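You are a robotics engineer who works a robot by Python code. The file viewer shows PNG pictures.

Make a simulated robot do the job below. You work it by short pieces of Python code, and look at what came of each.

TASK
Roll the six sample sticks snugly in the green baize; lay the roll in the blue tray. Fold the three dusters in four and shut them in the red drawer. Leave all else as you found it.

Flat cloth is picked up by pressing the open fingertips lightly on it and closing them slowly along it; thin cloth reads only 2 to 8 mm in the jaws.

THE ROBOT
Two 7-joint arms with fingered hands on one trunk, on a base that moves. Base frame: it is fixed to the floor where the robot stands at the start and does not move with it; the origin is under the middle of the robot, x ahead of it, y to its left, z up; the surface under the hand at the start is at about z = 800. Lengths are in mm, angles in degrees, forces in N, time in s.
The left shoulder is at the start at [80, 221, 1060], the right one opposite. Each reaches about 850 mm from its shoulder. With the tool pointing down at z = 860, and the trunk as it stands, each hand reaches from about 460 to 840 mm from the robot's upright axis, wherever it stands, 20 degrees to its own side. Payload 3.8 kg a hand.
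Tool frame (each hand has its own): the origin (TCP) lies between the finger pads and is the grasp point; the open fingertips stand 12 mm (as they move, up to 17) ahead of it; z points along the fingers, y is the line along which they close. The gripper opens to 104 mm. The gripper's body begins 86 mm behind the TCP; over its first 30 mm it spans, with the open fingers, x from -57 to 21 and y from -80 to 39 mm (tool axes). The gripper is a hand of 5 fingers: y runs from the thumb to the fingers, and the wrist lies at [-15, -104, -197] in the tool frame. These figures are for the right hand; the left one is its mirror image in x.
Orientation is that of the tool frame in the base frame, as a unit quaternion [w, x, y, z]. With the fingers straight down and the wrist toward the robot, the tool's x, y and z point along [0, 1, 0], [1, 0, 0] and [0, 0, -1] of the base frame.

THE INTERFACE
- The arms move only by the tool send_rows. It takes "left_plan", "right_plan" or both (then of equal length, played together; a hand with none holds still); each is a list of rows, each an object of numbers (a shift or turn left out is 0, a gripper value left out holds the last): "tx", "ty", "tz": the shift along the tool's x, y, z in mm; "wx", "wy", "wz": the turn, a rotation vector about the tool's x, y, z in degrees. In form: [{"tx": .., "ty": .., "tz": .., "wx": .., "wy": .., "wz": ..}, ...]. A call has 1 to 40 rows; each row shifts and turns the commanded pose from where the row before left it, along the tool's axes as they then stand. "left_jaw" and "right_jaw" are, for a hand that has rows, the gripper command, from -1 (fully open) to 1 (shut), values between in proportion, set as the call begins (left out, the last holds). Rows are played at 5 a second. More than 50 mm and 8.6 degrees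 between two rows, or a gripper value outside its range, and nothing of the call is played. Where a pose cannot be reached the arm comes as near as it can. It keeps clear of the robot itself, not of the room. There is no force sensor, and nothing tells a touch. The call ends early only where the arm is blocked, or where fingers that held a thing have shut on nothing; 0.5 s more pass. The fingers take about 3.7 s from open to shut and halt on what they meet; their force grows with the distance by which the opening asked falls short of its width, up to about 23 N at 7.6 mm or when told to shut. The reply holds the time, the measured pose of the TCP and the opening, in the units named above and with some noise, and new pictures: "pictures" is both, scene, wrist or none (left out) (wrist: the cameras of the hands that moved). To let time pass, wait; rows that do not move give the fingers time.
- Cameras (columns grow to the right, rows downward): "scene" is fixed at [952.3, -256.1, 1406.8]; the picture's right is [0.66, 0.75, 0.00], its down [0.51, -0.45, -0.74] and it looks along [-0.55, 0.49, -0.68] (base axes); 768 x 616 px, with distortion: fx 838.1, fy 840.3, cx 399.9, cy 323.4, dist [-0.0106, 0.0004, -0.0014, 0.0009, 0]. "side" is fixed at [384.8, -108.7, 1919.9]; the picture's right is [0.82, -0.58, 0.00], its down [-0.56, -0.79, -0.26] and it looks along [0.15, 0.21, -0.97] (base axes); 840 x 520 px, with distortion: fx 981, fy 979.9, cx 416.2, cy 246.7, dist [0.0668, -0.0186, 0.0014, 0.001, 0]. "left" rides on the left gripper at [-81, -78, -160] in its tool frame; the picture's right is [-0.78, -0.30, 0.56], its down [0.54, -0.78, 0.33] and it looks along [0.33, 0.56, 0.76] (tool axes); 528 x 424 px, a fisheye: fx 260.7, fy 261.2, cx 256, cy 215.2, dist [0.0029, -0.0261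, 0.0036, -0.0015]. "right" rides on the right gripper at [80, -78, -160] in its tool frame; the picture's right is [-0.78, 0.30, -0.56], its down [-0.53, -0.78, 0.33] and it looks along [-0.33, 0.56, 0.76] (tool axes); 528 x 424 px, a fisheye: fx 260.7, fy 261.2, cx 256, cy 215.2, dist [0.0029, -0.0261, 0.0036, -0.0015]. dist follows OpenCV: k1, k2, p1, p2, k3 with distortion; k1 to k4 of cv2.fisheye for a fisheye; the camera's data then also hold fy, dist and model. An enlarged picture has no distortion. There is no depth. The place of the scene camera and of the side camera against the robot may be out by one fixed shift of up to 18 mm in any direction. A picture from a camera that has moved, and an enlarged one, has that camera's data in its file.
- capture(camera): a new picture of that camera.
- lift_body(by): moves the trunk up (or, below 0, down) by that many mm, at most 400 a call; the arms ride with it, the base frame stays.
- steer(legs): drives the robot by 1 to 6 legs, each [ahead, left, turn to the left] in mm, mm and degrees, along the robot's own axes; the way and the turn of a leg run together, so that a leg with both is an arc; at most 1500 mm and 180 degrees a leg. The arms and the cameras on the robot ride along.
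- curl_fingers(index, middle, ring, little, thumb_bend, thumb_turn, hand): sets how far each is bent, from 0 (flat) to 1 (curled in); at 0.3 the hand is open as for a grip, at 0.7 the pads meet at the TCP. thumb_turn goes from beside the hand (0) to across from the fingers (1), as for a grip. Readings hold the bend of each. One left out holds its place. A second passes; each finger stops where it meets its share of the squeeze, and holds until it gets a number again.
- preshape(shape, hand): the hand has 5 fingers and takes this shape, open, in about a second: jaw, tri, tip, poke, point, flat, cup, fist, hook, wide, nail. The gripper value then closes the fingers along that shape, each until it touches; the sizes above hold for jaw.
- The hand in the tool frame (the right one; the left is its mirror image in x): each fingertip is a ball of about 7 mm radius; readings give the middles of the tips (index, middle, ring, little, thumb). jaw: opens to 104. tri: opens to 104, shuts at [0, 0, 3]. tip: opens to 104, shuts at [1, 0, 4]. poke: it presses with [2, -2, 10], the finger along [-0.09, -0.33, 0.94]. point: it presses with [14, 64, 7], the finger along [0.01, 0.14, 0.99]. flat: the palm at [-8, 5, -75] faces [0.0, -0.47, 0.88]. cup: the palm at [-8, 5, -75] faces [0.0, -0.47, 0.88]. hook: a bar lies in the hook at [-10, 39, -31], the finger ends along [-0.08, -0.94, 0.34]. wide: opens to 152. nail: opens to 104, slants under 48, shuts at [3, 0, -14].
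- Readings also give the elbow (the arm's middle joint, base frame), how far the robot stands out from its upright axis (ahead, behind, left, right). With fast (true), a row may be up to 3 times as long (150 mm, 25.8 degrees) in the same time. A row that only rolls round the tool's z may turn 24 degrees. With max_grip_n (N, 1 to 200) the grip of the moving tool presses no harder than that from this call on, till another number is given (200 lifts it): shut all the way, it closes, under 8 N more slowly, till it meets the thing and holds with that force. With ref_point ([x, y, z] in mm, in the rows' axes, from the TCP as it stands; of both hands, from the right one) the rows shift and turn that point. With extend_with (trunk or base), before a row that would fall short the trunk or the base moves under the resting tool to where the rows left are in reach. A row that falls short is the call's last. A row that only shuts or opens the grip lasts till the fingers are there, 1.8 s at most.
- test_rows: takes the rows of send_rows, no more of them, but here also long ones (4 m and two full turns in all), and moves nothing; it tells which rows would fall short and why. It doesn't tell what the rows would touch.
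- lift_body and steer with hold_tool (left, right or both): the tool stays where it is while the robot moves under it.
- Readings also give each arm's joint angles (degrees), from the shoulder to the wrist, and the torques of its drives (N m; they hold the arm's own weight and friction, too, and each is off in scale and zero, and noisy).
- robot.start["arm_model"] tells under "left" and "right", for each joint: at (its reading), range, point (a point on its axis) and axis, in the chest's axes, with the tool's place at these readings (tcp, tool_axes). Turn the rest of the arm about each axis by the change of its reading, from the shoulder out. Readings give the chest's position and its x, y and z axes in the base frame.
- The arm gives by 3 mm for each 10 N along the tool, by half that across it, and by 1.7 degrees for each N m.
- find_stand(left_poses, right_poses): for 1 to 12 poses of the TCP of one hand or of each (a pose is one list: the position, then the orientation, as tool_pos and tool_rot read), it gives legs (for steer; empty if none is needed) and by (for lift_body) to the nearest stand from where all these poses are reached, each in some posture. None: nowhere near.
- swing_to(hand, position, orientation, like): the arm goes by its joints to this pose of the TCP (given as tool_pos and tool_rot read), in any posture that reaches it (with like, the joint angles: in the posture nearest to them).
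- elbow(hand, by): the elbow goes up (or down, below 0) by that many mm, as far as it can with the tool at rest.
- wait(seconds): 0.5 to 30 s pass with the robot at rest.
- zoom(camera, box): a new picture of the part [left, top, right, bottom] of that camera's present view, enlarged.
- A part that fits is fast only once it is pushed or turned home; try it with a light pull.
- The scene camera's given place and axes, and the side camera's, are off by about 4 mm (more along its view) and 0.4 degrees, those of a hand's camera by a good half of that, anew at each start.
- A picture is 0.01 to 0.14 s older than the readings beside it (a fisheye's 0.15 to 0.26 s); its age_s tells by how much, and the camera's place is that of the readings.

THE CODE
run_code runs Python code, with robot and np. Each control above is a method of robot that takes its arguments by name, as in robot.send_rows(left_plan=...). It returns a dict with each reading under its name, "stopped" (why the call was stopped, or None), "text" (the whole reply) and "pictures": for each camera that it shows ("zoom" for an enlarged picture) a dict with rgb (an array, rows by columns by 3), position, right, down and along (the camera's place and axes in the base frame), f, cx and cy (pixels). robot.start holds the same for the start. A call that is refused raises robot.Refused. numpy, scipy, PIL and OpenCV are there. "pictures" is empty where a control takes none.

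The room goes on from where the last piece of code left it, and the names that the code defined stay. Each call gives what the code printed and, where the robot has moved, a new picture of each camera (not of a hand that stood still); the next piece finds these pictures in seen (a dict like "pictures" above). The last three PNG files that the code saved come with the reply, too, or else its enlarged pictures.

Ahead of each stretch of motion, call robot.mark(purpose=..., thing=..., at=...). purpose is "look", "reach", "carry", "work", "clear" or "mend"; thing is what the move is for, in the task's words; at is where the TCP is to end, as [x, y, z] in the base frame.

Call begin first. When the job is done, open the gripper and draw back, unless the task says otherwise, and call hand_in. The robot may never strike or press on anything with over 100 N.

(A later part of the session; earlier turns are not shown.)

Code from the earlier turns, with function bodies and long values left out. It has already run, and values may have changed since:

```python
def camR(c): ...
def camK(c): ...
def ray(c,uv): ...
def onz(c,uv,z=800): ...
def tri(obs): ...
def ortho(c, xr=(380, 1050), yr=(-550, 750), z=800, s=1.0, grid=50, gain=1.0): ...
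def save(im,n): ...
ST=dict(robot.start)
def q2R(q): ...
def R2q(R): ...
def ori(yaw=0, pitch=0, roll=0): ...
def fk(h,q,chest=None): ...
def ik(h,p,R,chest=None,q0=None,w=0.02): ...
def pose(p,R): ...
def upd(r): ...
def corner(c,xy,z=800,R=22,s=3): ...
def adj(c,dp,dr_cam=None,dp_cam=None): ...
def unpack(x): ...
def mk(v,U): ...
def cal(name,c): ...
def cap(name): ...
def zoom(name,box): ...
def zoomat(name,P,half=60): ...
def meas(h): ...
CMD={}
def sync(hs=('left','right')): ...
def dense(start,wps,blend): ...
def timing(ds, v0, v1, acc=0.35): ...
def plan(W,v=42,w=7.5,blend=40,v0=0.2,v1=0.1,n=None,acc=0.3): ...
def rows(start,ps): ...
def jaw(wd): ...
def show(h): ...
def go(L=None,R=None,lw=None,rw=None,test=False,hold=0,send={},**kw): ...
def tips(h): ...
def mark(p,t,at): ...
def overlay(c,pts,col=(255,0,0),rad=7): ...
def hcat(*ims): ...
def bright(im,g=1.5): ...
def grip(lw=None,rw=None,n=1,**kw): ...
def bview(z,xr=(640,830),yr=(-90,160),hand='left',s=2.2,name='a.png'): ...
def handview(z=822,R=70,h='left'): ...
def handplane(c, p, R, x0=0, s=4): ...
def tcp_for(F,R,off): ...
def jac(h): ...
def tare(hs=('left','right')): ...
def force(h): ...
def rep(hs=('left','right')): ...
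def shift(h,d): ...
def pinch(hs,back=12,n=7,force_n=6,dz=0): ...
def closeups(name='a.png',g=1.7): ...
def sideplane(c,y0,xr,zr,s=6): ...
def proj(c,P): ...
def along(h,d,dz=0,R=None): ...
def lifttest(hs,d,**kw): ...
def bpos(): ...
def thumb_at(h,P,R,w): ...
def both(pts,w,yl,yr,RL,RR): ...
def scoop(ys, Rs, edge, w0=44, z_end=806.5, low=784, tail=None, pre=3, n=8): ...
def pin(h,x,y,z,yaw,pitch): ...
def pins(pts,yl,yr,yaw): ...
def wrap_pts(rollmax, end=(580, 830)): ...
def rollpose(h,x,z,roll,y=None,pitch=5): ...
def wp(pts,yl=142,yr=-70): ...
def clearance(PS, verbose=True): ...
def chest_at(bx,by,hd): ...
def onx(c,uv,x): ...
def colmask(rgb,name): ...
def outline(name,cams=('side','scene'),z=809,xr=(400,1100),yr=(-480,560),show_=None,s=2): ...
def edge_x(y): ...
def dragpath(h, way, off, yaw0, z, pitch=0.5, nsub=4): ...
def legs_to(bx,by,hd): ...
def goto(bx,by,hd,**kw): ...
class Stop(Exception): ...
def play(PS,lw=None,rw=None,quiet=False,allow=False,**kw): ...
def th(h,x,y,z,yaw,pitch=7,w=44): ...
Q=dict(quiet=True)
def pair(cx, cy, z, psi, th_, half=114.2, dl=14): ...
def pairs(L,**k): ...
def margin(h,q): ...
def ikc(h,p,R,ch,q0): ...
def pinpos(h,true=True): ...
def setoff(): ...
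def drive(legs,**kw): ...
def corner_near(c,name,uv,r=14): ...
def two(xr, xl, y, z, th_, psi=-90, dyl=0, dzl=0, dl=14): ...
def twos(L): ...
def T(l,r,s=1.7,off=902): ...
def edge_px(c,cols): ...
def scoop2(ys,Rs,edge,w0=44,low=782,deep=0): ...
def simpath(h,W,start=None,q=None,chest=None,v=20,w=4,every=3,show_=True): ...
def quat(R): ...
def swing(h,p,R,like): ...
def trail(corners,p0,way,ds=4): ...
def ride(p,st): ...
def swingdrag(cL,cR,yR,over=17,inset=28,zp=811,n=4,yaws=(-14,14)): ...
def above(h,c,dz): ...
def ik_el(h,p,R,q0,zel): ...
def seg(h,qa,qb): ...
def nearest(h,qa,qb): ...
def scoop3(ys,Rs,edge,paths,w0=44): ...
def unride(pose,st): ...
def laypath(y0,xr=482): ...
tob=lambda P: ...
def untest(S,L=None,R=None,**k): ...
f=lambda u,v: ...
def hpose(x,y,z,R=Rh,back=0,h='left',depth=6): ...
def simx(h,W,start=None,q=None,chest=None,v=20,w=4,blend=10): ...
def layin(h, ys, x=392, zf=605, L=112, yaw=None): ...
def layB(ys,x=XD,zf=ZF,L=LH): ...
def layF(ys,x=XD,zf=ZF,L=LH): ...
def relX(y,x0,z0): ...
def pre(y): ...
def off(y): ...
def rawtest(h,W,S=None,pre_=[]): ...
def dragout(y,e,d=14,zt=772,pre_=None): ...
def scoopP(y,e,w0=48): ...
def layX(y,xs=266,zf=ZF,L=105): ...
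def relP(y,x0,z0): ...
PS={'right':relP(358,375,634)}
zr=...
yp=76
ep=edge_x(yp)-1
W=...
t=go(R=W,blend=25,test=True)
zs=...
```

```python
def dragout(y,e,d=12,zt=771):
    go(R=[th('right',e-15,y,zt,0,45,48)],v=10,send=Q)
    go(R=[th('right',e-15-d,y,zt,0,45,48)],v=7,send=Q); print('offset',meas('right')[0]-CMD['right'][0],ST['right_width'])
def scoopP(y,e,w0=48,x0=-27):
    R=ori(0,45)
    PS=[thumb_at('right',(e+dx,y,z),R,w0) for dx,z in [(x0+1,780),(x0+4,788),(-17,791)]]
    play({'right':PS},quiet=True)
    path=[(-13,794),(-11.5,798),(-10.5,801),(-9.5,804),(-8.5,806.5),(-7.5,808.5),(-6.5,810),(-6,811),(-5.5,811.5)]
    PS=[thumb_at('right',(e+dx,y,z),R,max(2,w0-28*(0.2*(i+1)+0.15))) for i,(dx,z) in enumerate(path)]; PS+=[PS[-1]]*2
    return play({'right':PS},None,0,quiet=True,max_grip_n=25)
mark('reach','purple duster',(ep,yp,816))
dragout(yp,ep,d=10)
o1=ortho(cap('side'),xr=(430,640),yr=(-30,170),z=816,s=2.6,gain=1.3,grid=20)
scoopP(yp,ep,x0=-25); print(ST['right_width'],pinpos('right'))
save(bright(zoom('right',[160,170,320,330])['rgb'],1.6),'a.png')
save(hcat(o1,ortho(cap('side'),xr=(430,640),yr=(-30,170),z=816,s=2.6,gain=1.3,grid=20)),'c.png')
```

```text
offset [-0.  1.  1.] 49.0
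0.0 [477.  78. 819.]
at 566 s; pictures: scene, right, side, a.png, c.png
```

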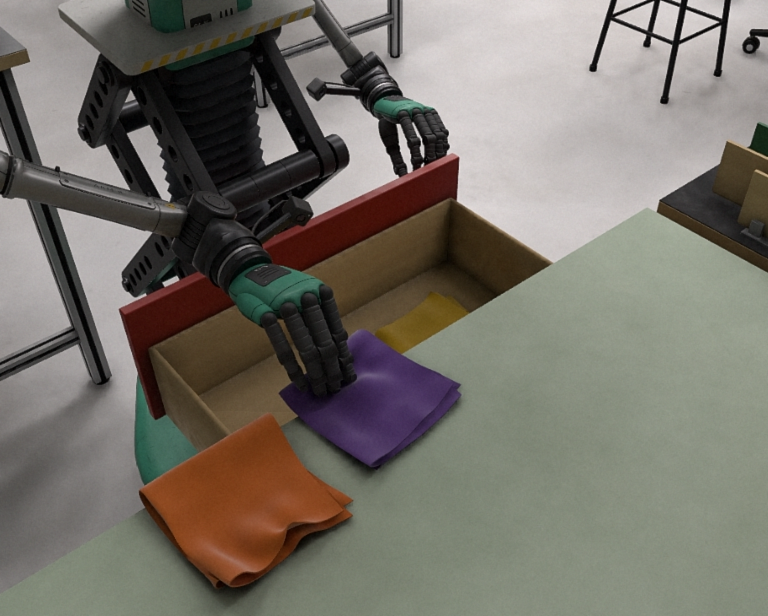

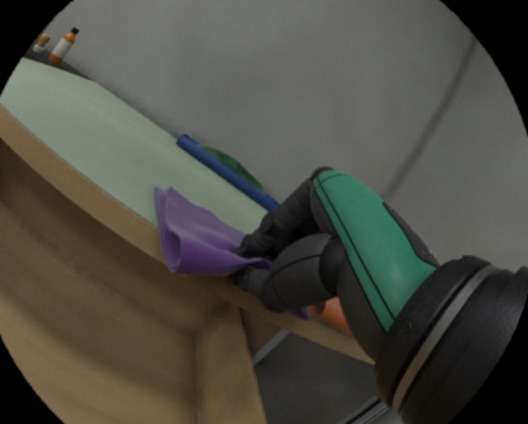

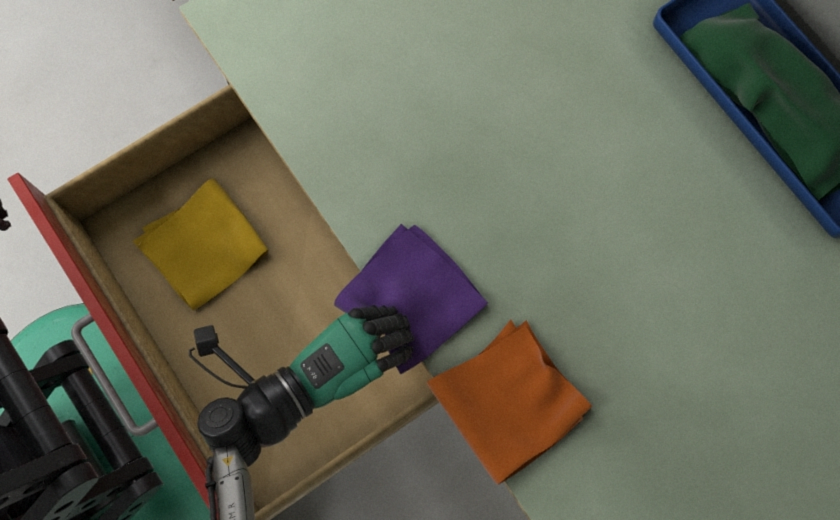

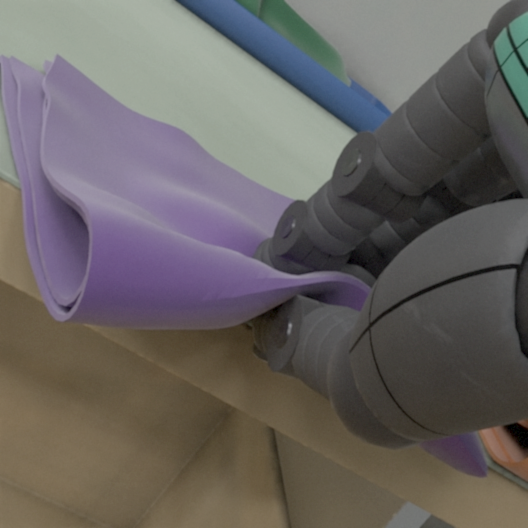

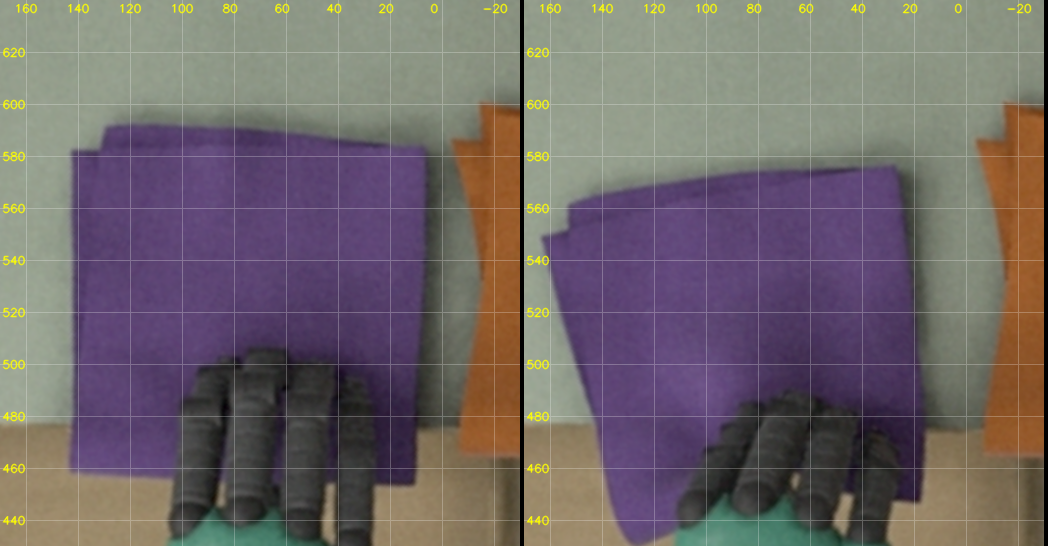

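```python
W=[pin('right',470,yp+2,836,0,40),pin('right',455,yp+4,866,0,26),pin('right',425,yp+10,882,0,10),pin('right',365,130,850,0,2),pin('right',295,195,795,0,-4),pin('right',272,208,755,0,-8)]
simx('right',W); t=go(R=W,v=28,blend=25,test=True)
if 'fall short' not in t:
    mark('carry','purple duster',W[-1][0])
    go(R=W,v=28,blend=25,send=Q); print(ST['right_joint angles'],ST['right_elbow'],pinpos('right'))
    za=zoom('scene',[190,180,460,400]); save(bright(za['rgb'],1.6),'a.png')
    zs=zoom('side',[40,200,380,480]); save(bright(zs['rgb'],1.6),'b.png')
    zr=zoomat('right',pinpos('right')-[0,0,55],100); save(bright(zr['rgb'],1.7),'c.png')
```

```text
right q [  60.   39. -103.  123.   17.  -81.   98.] err 0.0 margin 13.6 elbow min [ 136. -213. 1054.] max [ 192. -125. 1141.] end [ 191. -125. 1054.]
16 every row is in reach
right fingertips at the last pose, as now bent (base frame): [[275.0, 214.0, 752.0], [274.0, 195.0, 752.0], [274.0, 180.0, 755.0], [277.0, 166.0, 768.0], [262.0, 207.0, 755.0]]
[59.4, 38.1, -103.2, 122.9, 17.1, -81.5, 98.2] [191.9, -124.0, 1052.1] [271. 209. 755.]
at 570 s; pictures: scene, right, side, a.png, b.png, c.png
```

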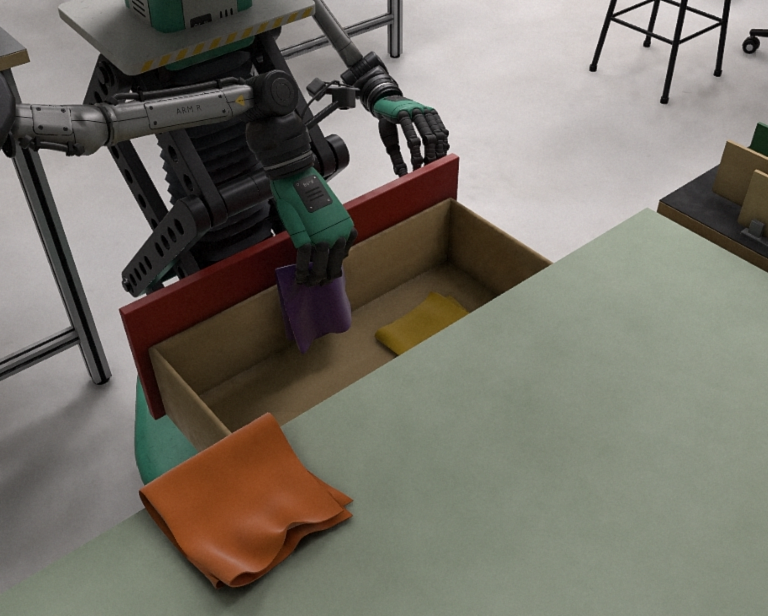

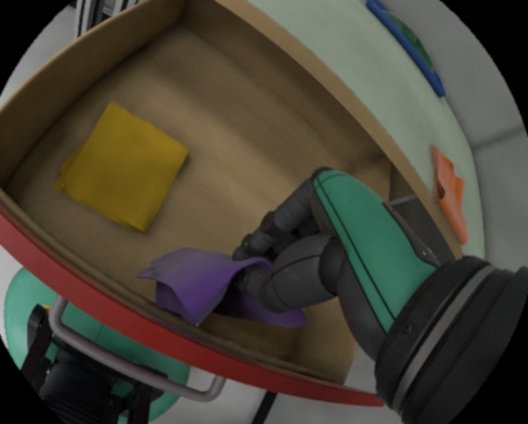

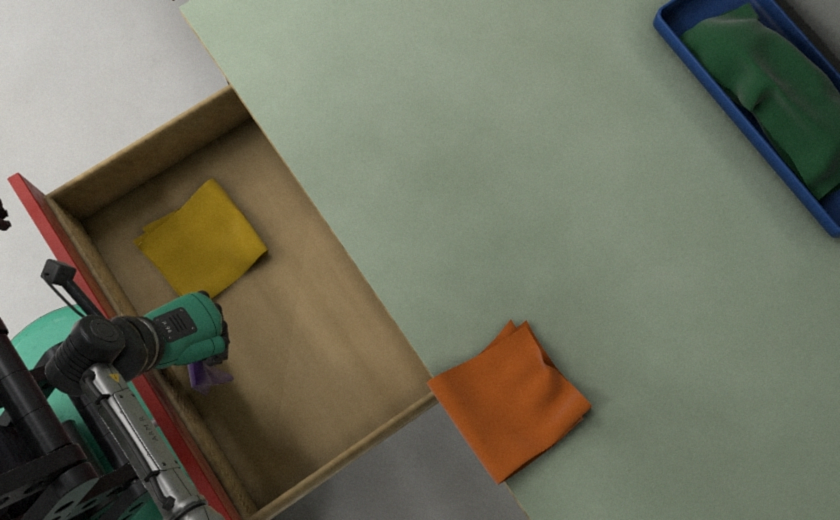

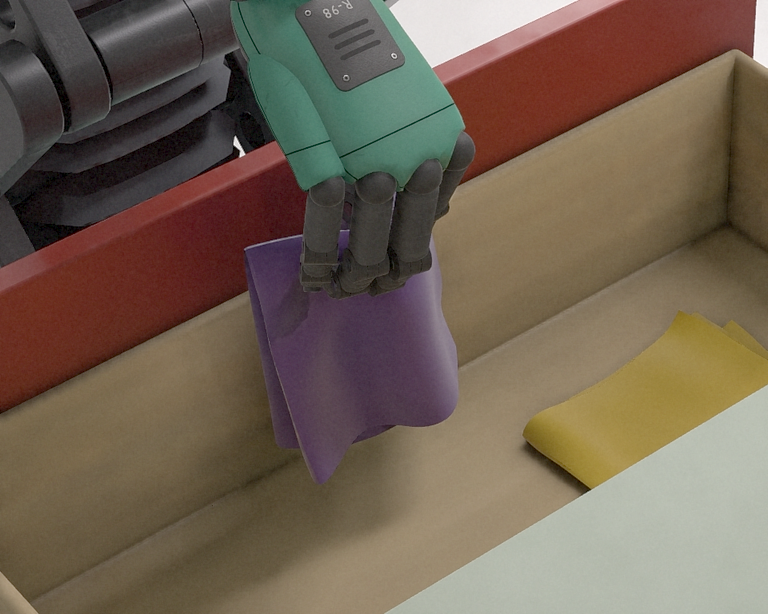

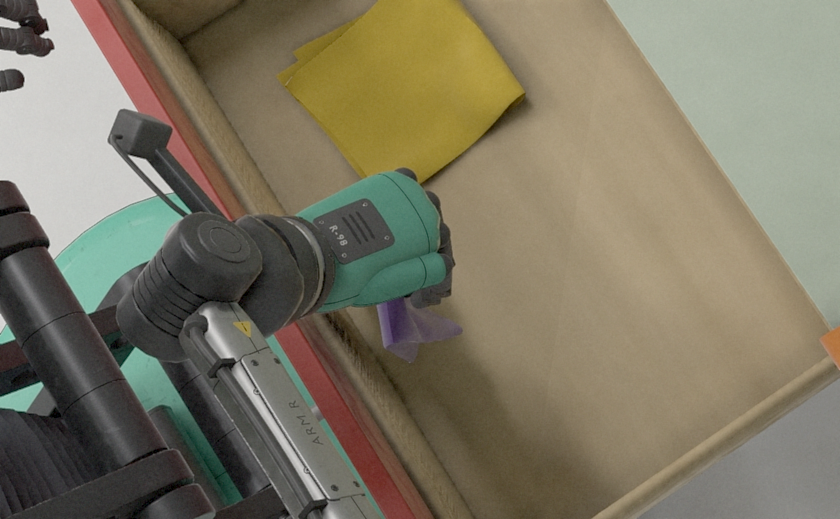

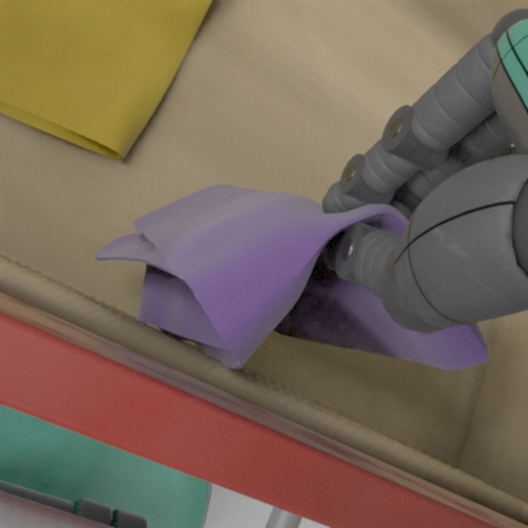

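```python
np.set_printoptions(precision=1,suppress=True)
print('front right',tri([(za,(320,483)),(zs,(462,331))]),'back right',tri([(za,(282,447)),(zs,(412,362))]),'top right',tri([(za,(245,248)),(zs,(385,348))]))
print('left bulge',tri([(za,(448,418)),(zr,(215,186))]))
for z in (660,670,680): print(z,onz(zr,(97,256),z),onz(zr,(135,226),z),onz(zr,(142,320),z))
for z in (770,790): print(z,onz(zr,(238,365),z),onz(zr,(486,350),z))
```

```text
front right (array([277.7, 156.7, 654.1]), [0.0, 0.0]) back right (array([237.1, 161.8, 644.3]), [1.3, 1.3]) top right (array([241.9, 151.7, 773.6]), [1.8, 1.8])
left bulge (array([279.7, 235.2, 648.9]), [3.5, 3.5])
660 [229.3 268.6 660. ] [246.8 261.9 660. ] [214.4 238.8 660. ]
670 [228.9 269.4 670. ] [245.7 263.  670. ] [214.5 240.8 670. ]
680 [228.4 270.2 680. ] [244.5 264.  680. ] [214.6 242.7 680. ]
770 [215.2 231.8 770. ] [250.4 151.5 770. ]
790 [215.4 239.3 790. ] [246.1 169.4 790. ]
at 570 s; pictures: none, as the robot has not moved
```

```python
np.set_printoptions(precision=0,suppress=True)
yl_=201
W=[pin('right',274,yl_+2,714,0,-11),pin('right',302,yl_,703,0,-16),pin('right',332,yl_,682,0,-22),pin('right',358,yl_,657,0,-27),pin('right',375,yl_,634,0,-30)]
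simx('right',W+relP(yl_,375,634)); t=go(R=W+relP(yl_,375,634),v=20,blend=12,test=True)
if 'fall short' not in t:
    mark('carry','purple duster',W[-1][0])
    go(R=W[:1],v=18,send=Q); go(R=W[1:],v=17,blend=15,send=Q); print(ST['right_joint angles'],ST['right_elbow'],pinpos('right'))
    zs=zoom('side',[100,180,420,440]); zr=zoomat('right',pinpos('right')-[45,0,20],110); save(bright(zr['rgb'],1.7),'c.png')
    save(hcat(ortho(zr,xr=(200,440),yr=(80,320),z=608,s=2.8,gain=1.7,grid=20),ortho(zs,xr=(200,440),yr=(80,320),z=610,s=2.8,gain=1.7,grid=20)),'a.png')
```

```text
right q [ 62.  32. -97.  97.  27. -64.  85.] err 0.0 margin 22.3 elbow min [ 187. -125. 1029.] max [ 222.  -38. 1056.] end [ 213.  -96. 1056.]
17 every row is in reach
right fingertips at the last pose, as now bent (base frame): [[406.0, 207.0, 716.0], [405.0, 189.0, 716.0], [404.0, 173.0, 719.0], [408.0, 159.0, 732.0], [393.0, 200.0, 719.0]]
[58.4, 20.5, -97.3, 69.6, 54.4, -57.5, 62.5] [220.1, -41.2, 1029.0] [375. 202. 634.]
at 574 s; pictures: scene, right, side, c.png, a.png
```

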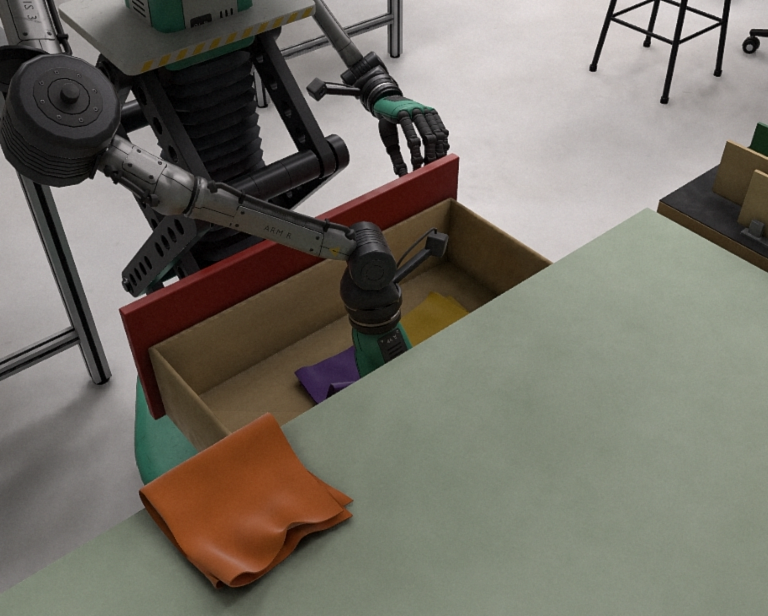

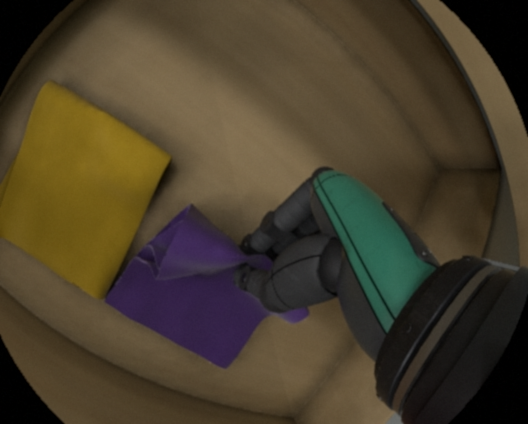

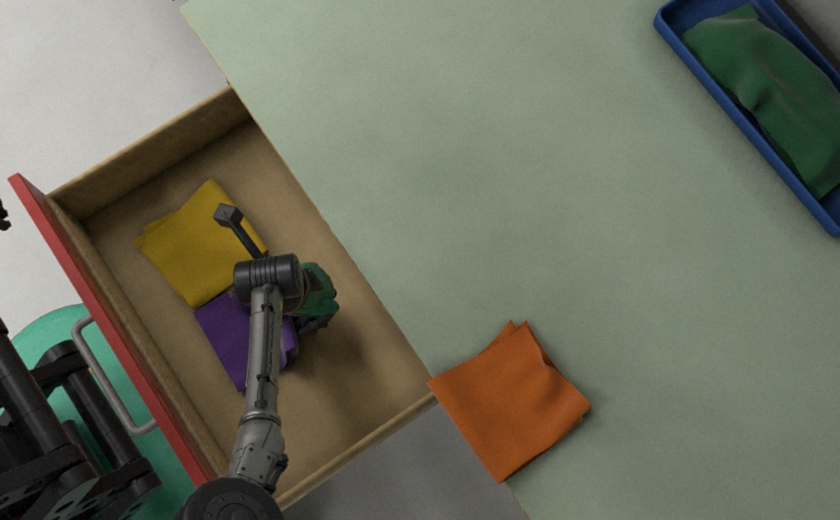

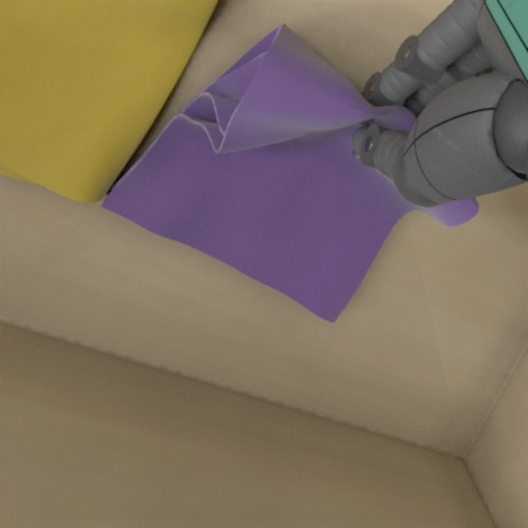

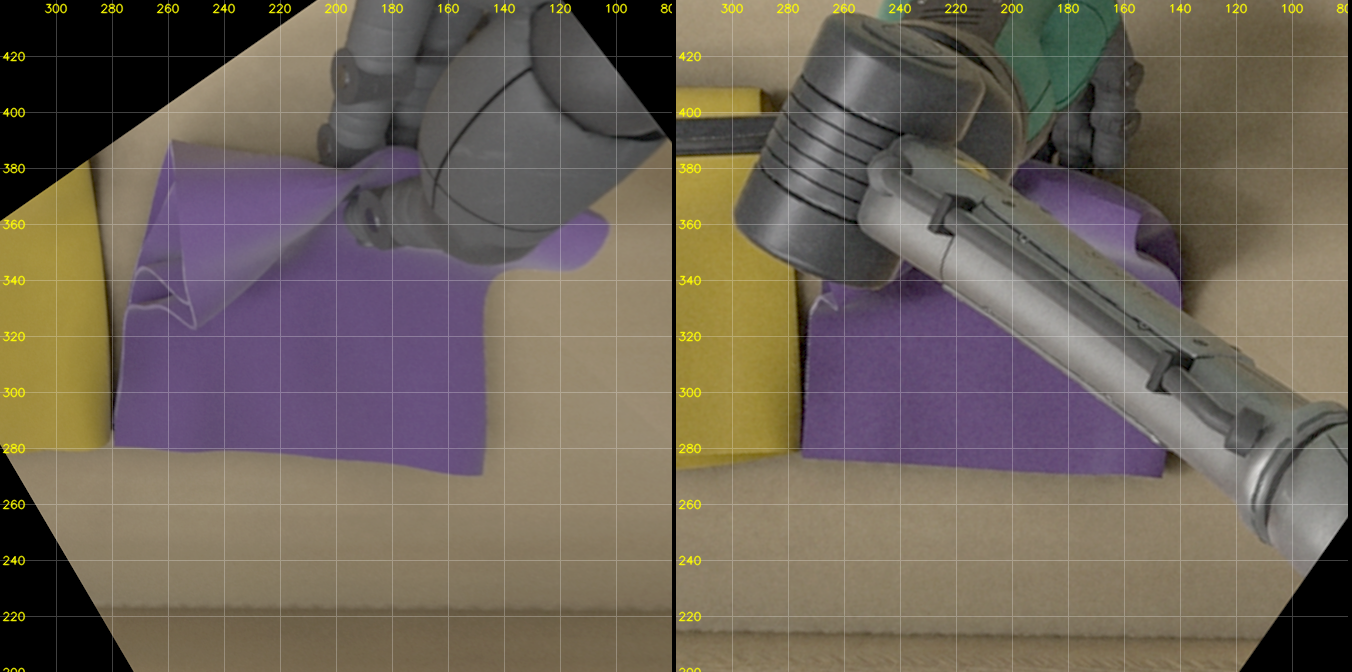

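```python
def relP(y,x0,z0): return [pin('right',x0+dx,y,z0+dz,0,p) for dx,dz,p in [(3,0,-30),(9,1,-30),(20,2,-28),(32,5,-25),(38,14,-22),(36,45,-15),(28,85,-8)]]
PS={'right':relP(yl_,375,634)}
t=robot.test_rows(right_plan=rows(CMD['right'],PS['right']))['text']; print(t[:30])
if 'fall short' not in t:
    mark('clear','purple duster',PS['right'][-1][0])
    play(PS,None,40,quiet=True); print(ST['right_joint angles'],ST['right_width'])
    zs=zoom('side',[100,180,420,440]); zr=zoomat('right',(335,205,610),100); save(bright(zr['rgb'],1.7),'c.png')
    save(hcat(ortho(zr,xr=(200,440),yr=(80,320),z=608,s=2.8,gain=1.7,grid=20),ortho(zs,xr=(200,440),yr=(80,320),z=610,s=2.8,gain=1.7,grid=20)),'a.png')
```

```text
every row is in reach
right fi
[64.0, 31.6, -99.9, 96.7, 27.2, -63.9, 86.4] 38.9
at 576 s; pictures: scene, right, side, c.png, a.png
```

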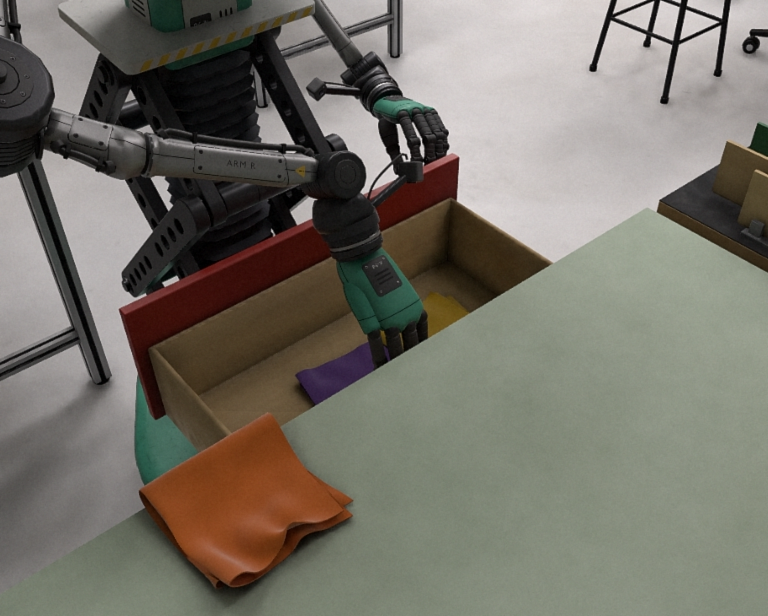

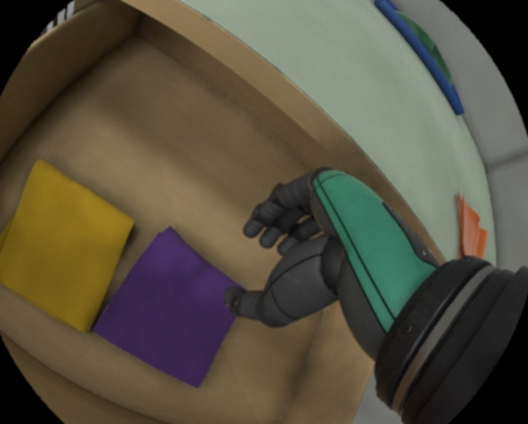

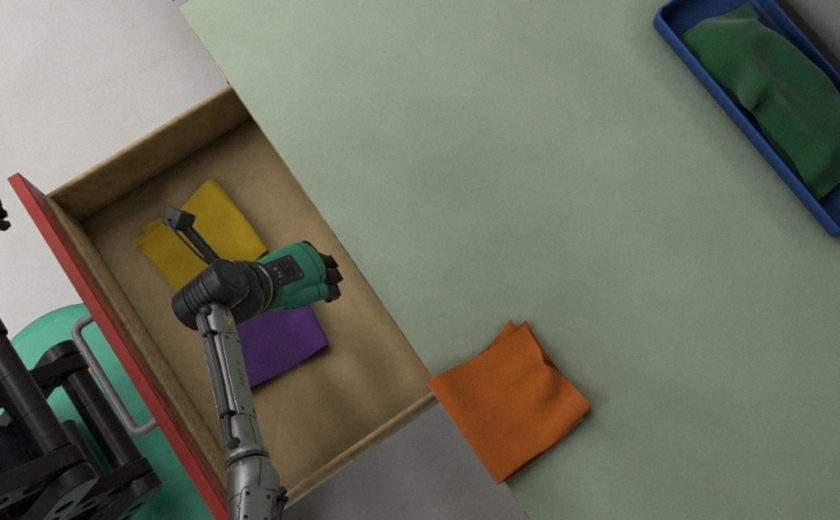

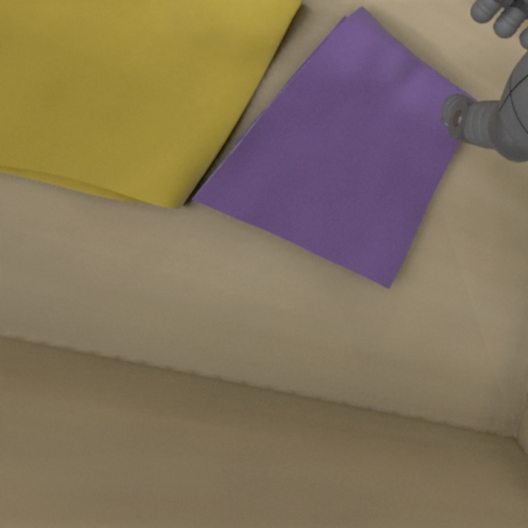

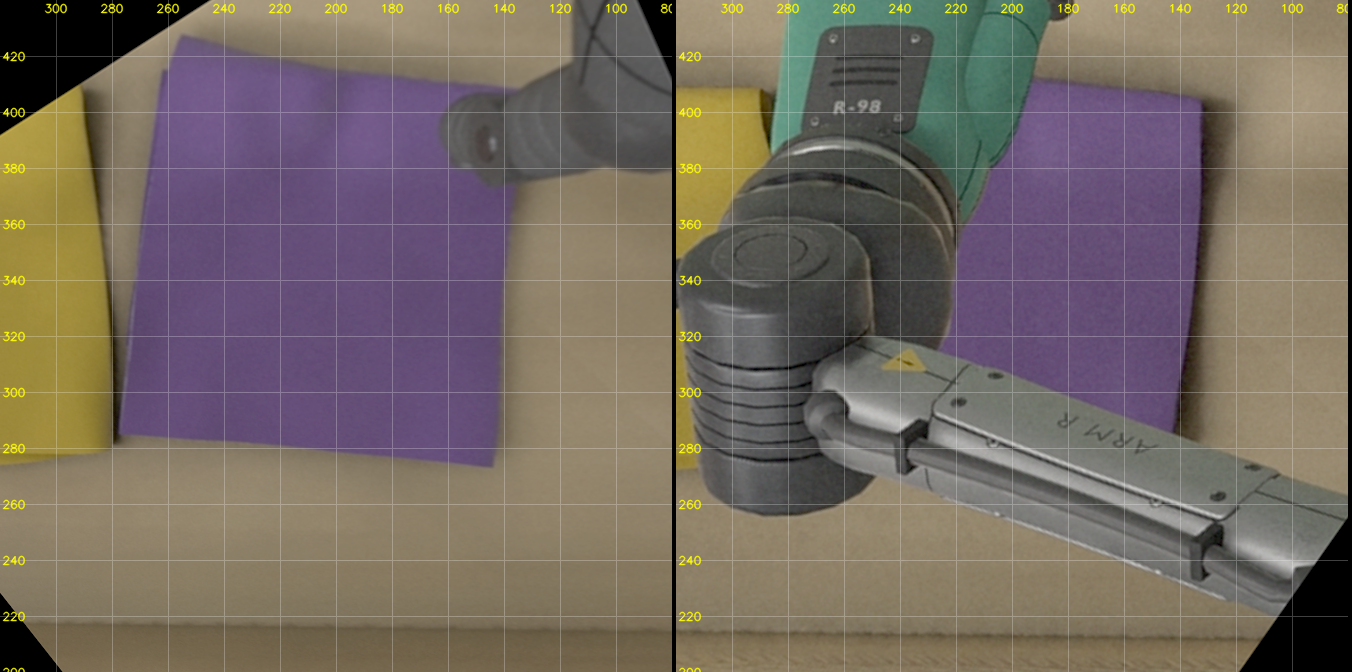

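```python
yo=-75; eo=edge_x(yo)-1
W=[pin('right',400,160,795,0,8),th('right',418,-35,828,0,40,48),th('right',437,yo,794,0,45,48),th('right',eo-18,yo,789,0,45,48)]
Wc=[pin('right',467,yo+2,836,0,40),pin('right',452,yo+4,866,0,26),pin('right',422,yo+10,882,0,10),pin('right',365,0,868,0,2),pin('right',305,62,825,0,-4),pin('right',275,70,760,0,-8)]
Wl=[pin('right',275,70,714,0,-11),pin('right',332,70,682,0,-22),pin('right',375,70,634,0,-30)]
q1=simx('right',W); q2=simx('right',Wc,start=W[-1],q=q1); simx('right',Wl+relP(70,375,634),start=Wc[-1],q=q2)
go(R=W+Wc+Wl,blend=25,test=True)
for zel in (1000,960):
    q,e,el=ik_el('right',*CMD['right'],np.array(ST['right_joint angles']),zel); print(zel,q,el); q1=simx('right',W,q=q); q2=simx('right',Wc,start=W[-1],q=q1)
```

```text
right q [  57.   70. -105.  101.  -59.  -54.  141.] err 0.0 margin 21.2 elbow min [  69. -243. 1064.] max [ 215. -100. 1139.] end [  90. -231. 1118.]
right q [  64.   67. -108.  131.   15.  -63.   90.] err 0.0 margin 6.7 elbow min [  37. -256. 1122.] max [ 110. -224. 1183.] end [ 110. -224. 1122.]
right q [  66.   52. -103.  103.   29.  -51.   79.] err 0.0 margin 13.9 elbow min [ 112. -222. 1067.] max [ 207. -116. 1120.] end [ 168. -178. 1099.]
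26 every row is in reach
right fingertips at the last pose, as now bent (base frame): [[399.0, 76.0, 618.0], [399.0, 59.0, 618.0], [402.0, 42.0, 621.0], [409.0, 28.0, 631.0], [352.0, 70.0, 646.0]]
1000 [ 44.  31. -75.  96.  18. -70.  70.] [ 165.  -92. 1000.]
right q [ 29.  70. -72. 101. -63. -46. 136.] err 0.0 margin 21.2 elbow min [  43. -243. 1002.] max [ 163.  -98. 1116.] end [  55. -230. 1089.]
right q [ 36.  68. -79. 131.  14. -65.  80.] err 0.0 margin 6.7 elbow min [  32. -256. 1087.] max [  71. -225. 1174.] end [  71. -225. 1087.]
960 [ 30.  26. -58.  96.  10. -73.  58.] [123. -70. 960.]
right q [  5.  63. -41. 101. -68. -37. 129.] err 0.0 margin 21.2 elbow min [   9. -236.  961.] max [ 121.  -76. 1086.] end [  17. -218. 1053.]
right q [ 16.  64. -57. 131.  13. -67.  71.] err 0.0 margin 6.7 elbow min [  17. -256. 1058.] max [  45. -219. 1165.] end [  38. -219. 1058.]
at 576 s; pictures: scene, side
```

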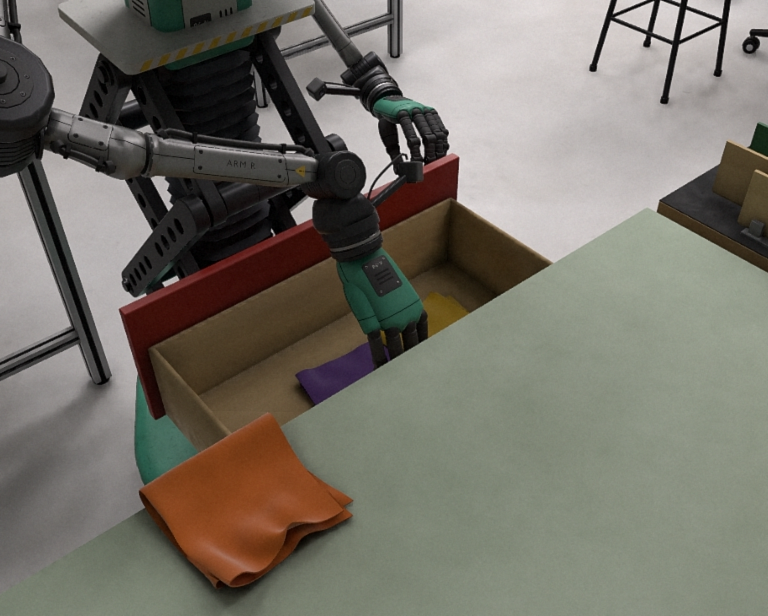

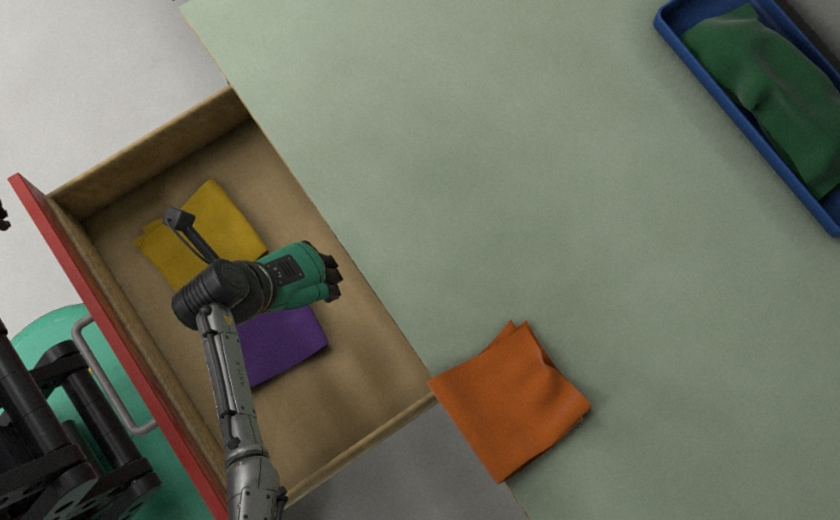

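```python
mark('reach','orange duster',(eo,yo,816))
go(R=W,rw=48,blend=25,v=40,send=Q); print(ST['right_joint angles'],ST['right_elbow'])
zs=zoom('side',[100,150,420,440]); save(ortho(zs,xr=(200,460),yr=(0,440),z=612,s=2.4,gain=1.7,grid=20),'b.png')
zp_=zoom('scene',[280,280,480,440]); save(bright(zp_['rgb'],1.8),'d.png')
dragout(yo,eo,d=7)
o1=ortho(cap('side'),xr=(430,640),yr=(-170,30),z=816,s=2.6,gain=1.3,grid=20)
scoopP(yo,eo,x0=-23); print(ST['right_width'],pinpos('right'))
save(hcat(o1,ortho(cap('side'),xr=(430,640),yr=(-170,30),z=816,s=2.6,gain=1.3,grid=20),bright(zoom('right',[160,170,320,330])['rgb'],1.6)),'c.png')
```

```text
[56.8, 70.2, -104.3, 101.5, -58.4, -53.7, 140.7] [89.0, -232.2, 1117.9]
offset [-0.  1.  1.] 46.7
0.0 [474. -74. 819.]
at 587 s; pictures: scene, right, side, b.png, d.png, c.png
```

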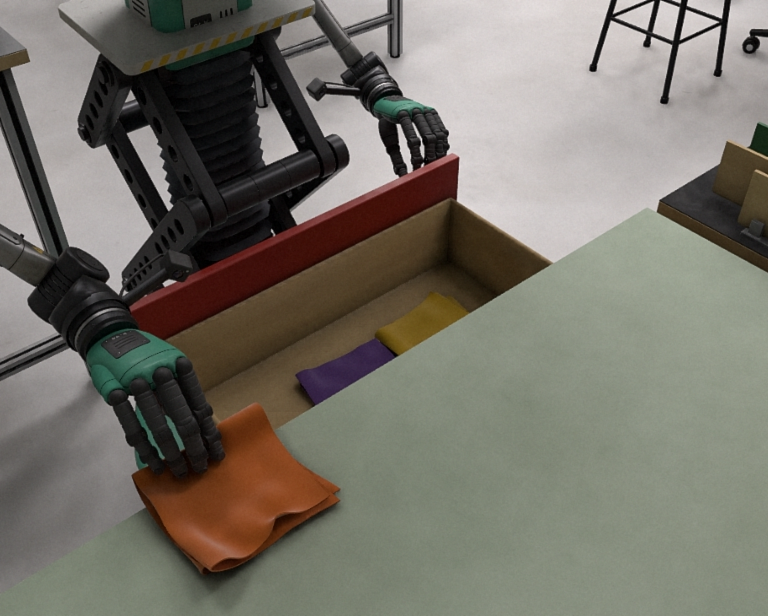

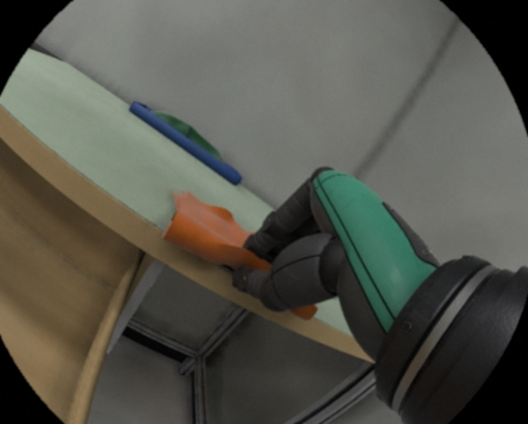

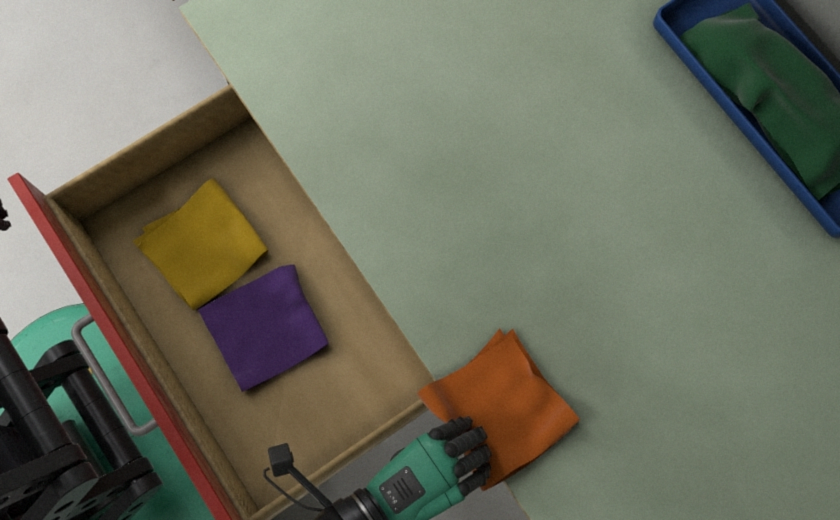

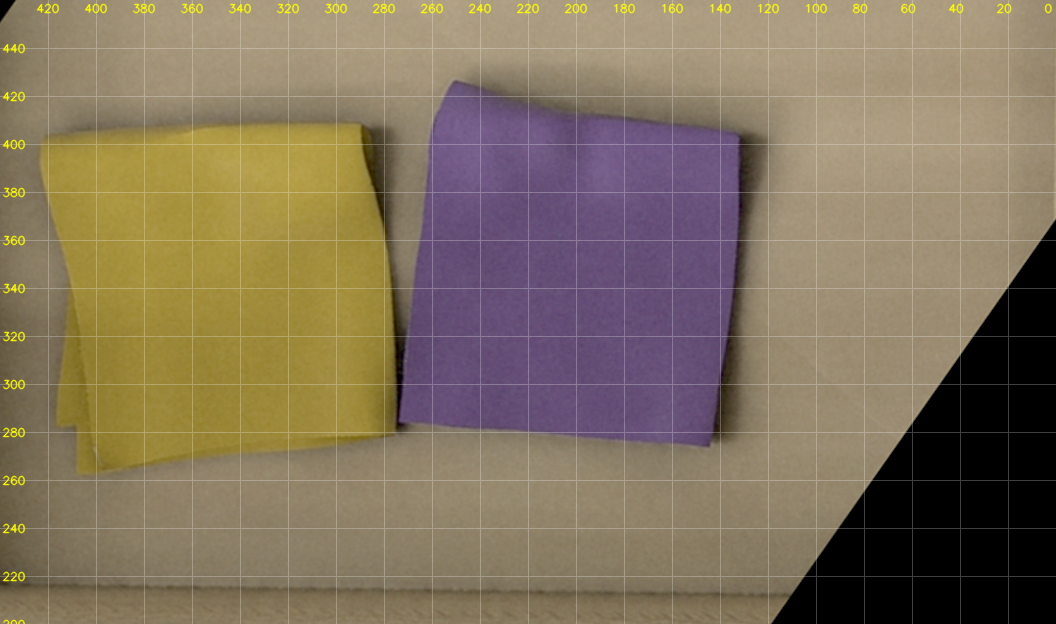

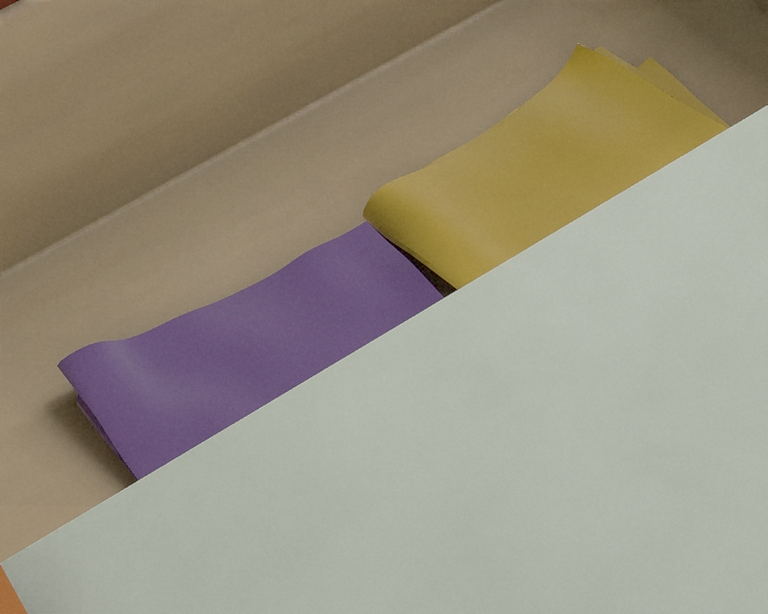

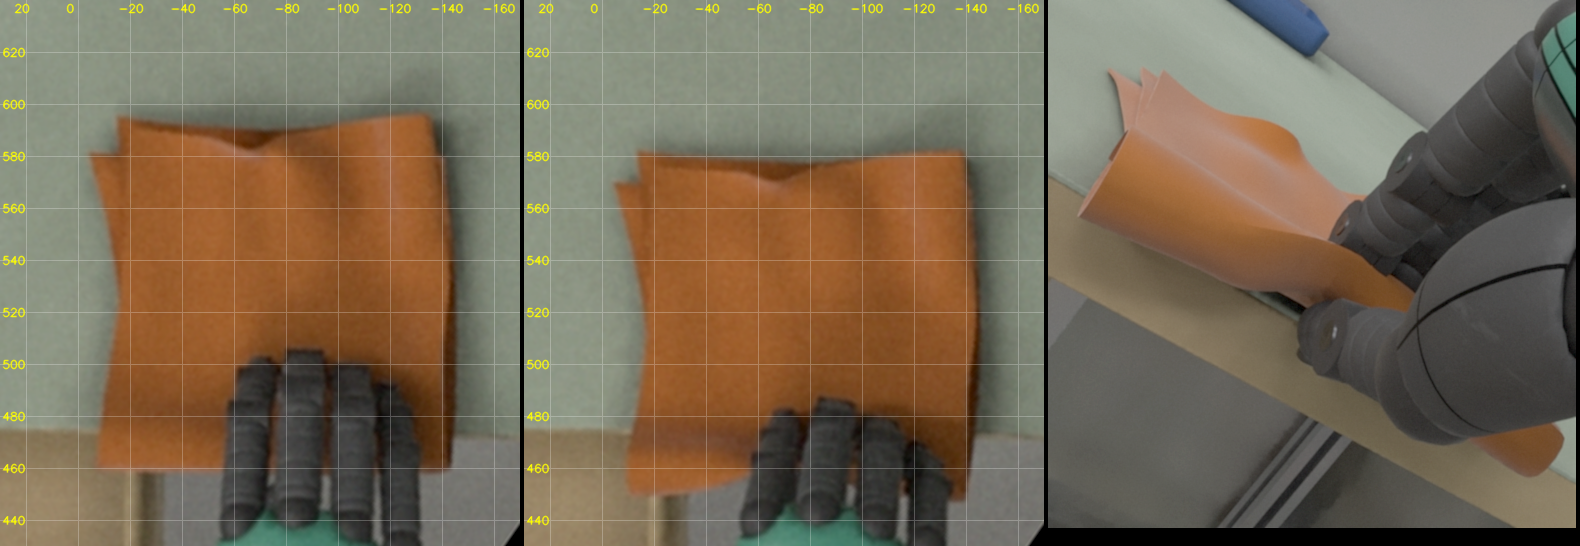

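```python
Wc=[pin('right',467,yo+2,836,0,40),pin('right',452,yo+4,868,0,26),pin('right',422,yo+10,888,0,10),pin('right',365,5,872,0,2),pin('right',310,72,828,0,-4),pin('right',278,72,760,0,-8)]
simx('right',Wc); t=go(R=Wc,v=28,blend=25,test=True)
if 'fall short' not in t:
    mark('carry','orange duster',Wc[-1][0])
    go(R=Wc,v=28,blend=25,send=Q); print(ST['right_joint angles'],ST['right_elbow'],pinpos('right'))
    za=zoom('scene',[110,220,380,440]); save(bright(za['rgb'],1.6),'a.png')
    zs=zoom('side',[130,300,420,520]); save(bright(zs['rgb'],1.6),'b.png')
    zr=zoomat('right',pinpos('right')-[0,0,55],100); save(bright(zr['rgb'],1.7),'c.png')
```

```text
right q [  63.   67. -106.  131.   16.  -63.   89.] err 0.0 margin 7.1 elbow min [  35. -257. 1118.] max [ 110. -223. 1183.] end [ 110. -223. 1118.]
17 every row is in reach
right fingertips at the last pose, as now bent (base frame): [[281.0, 79.0, 757.0], [282.0, 63.0, 756.0], [279.0, 44.0, 761.0], [282.0, 29.0, 774.0], [267.0, 73.0, 759.0]]
[64.7, 66.1, -108.4, 131.1, 15.3, -63.4, 90.7] [114.1, -222.0, 1121.0] [277.  73. 760.]
at 592 s; pictures: scene, right, side, a.png, b.png, c.png
```

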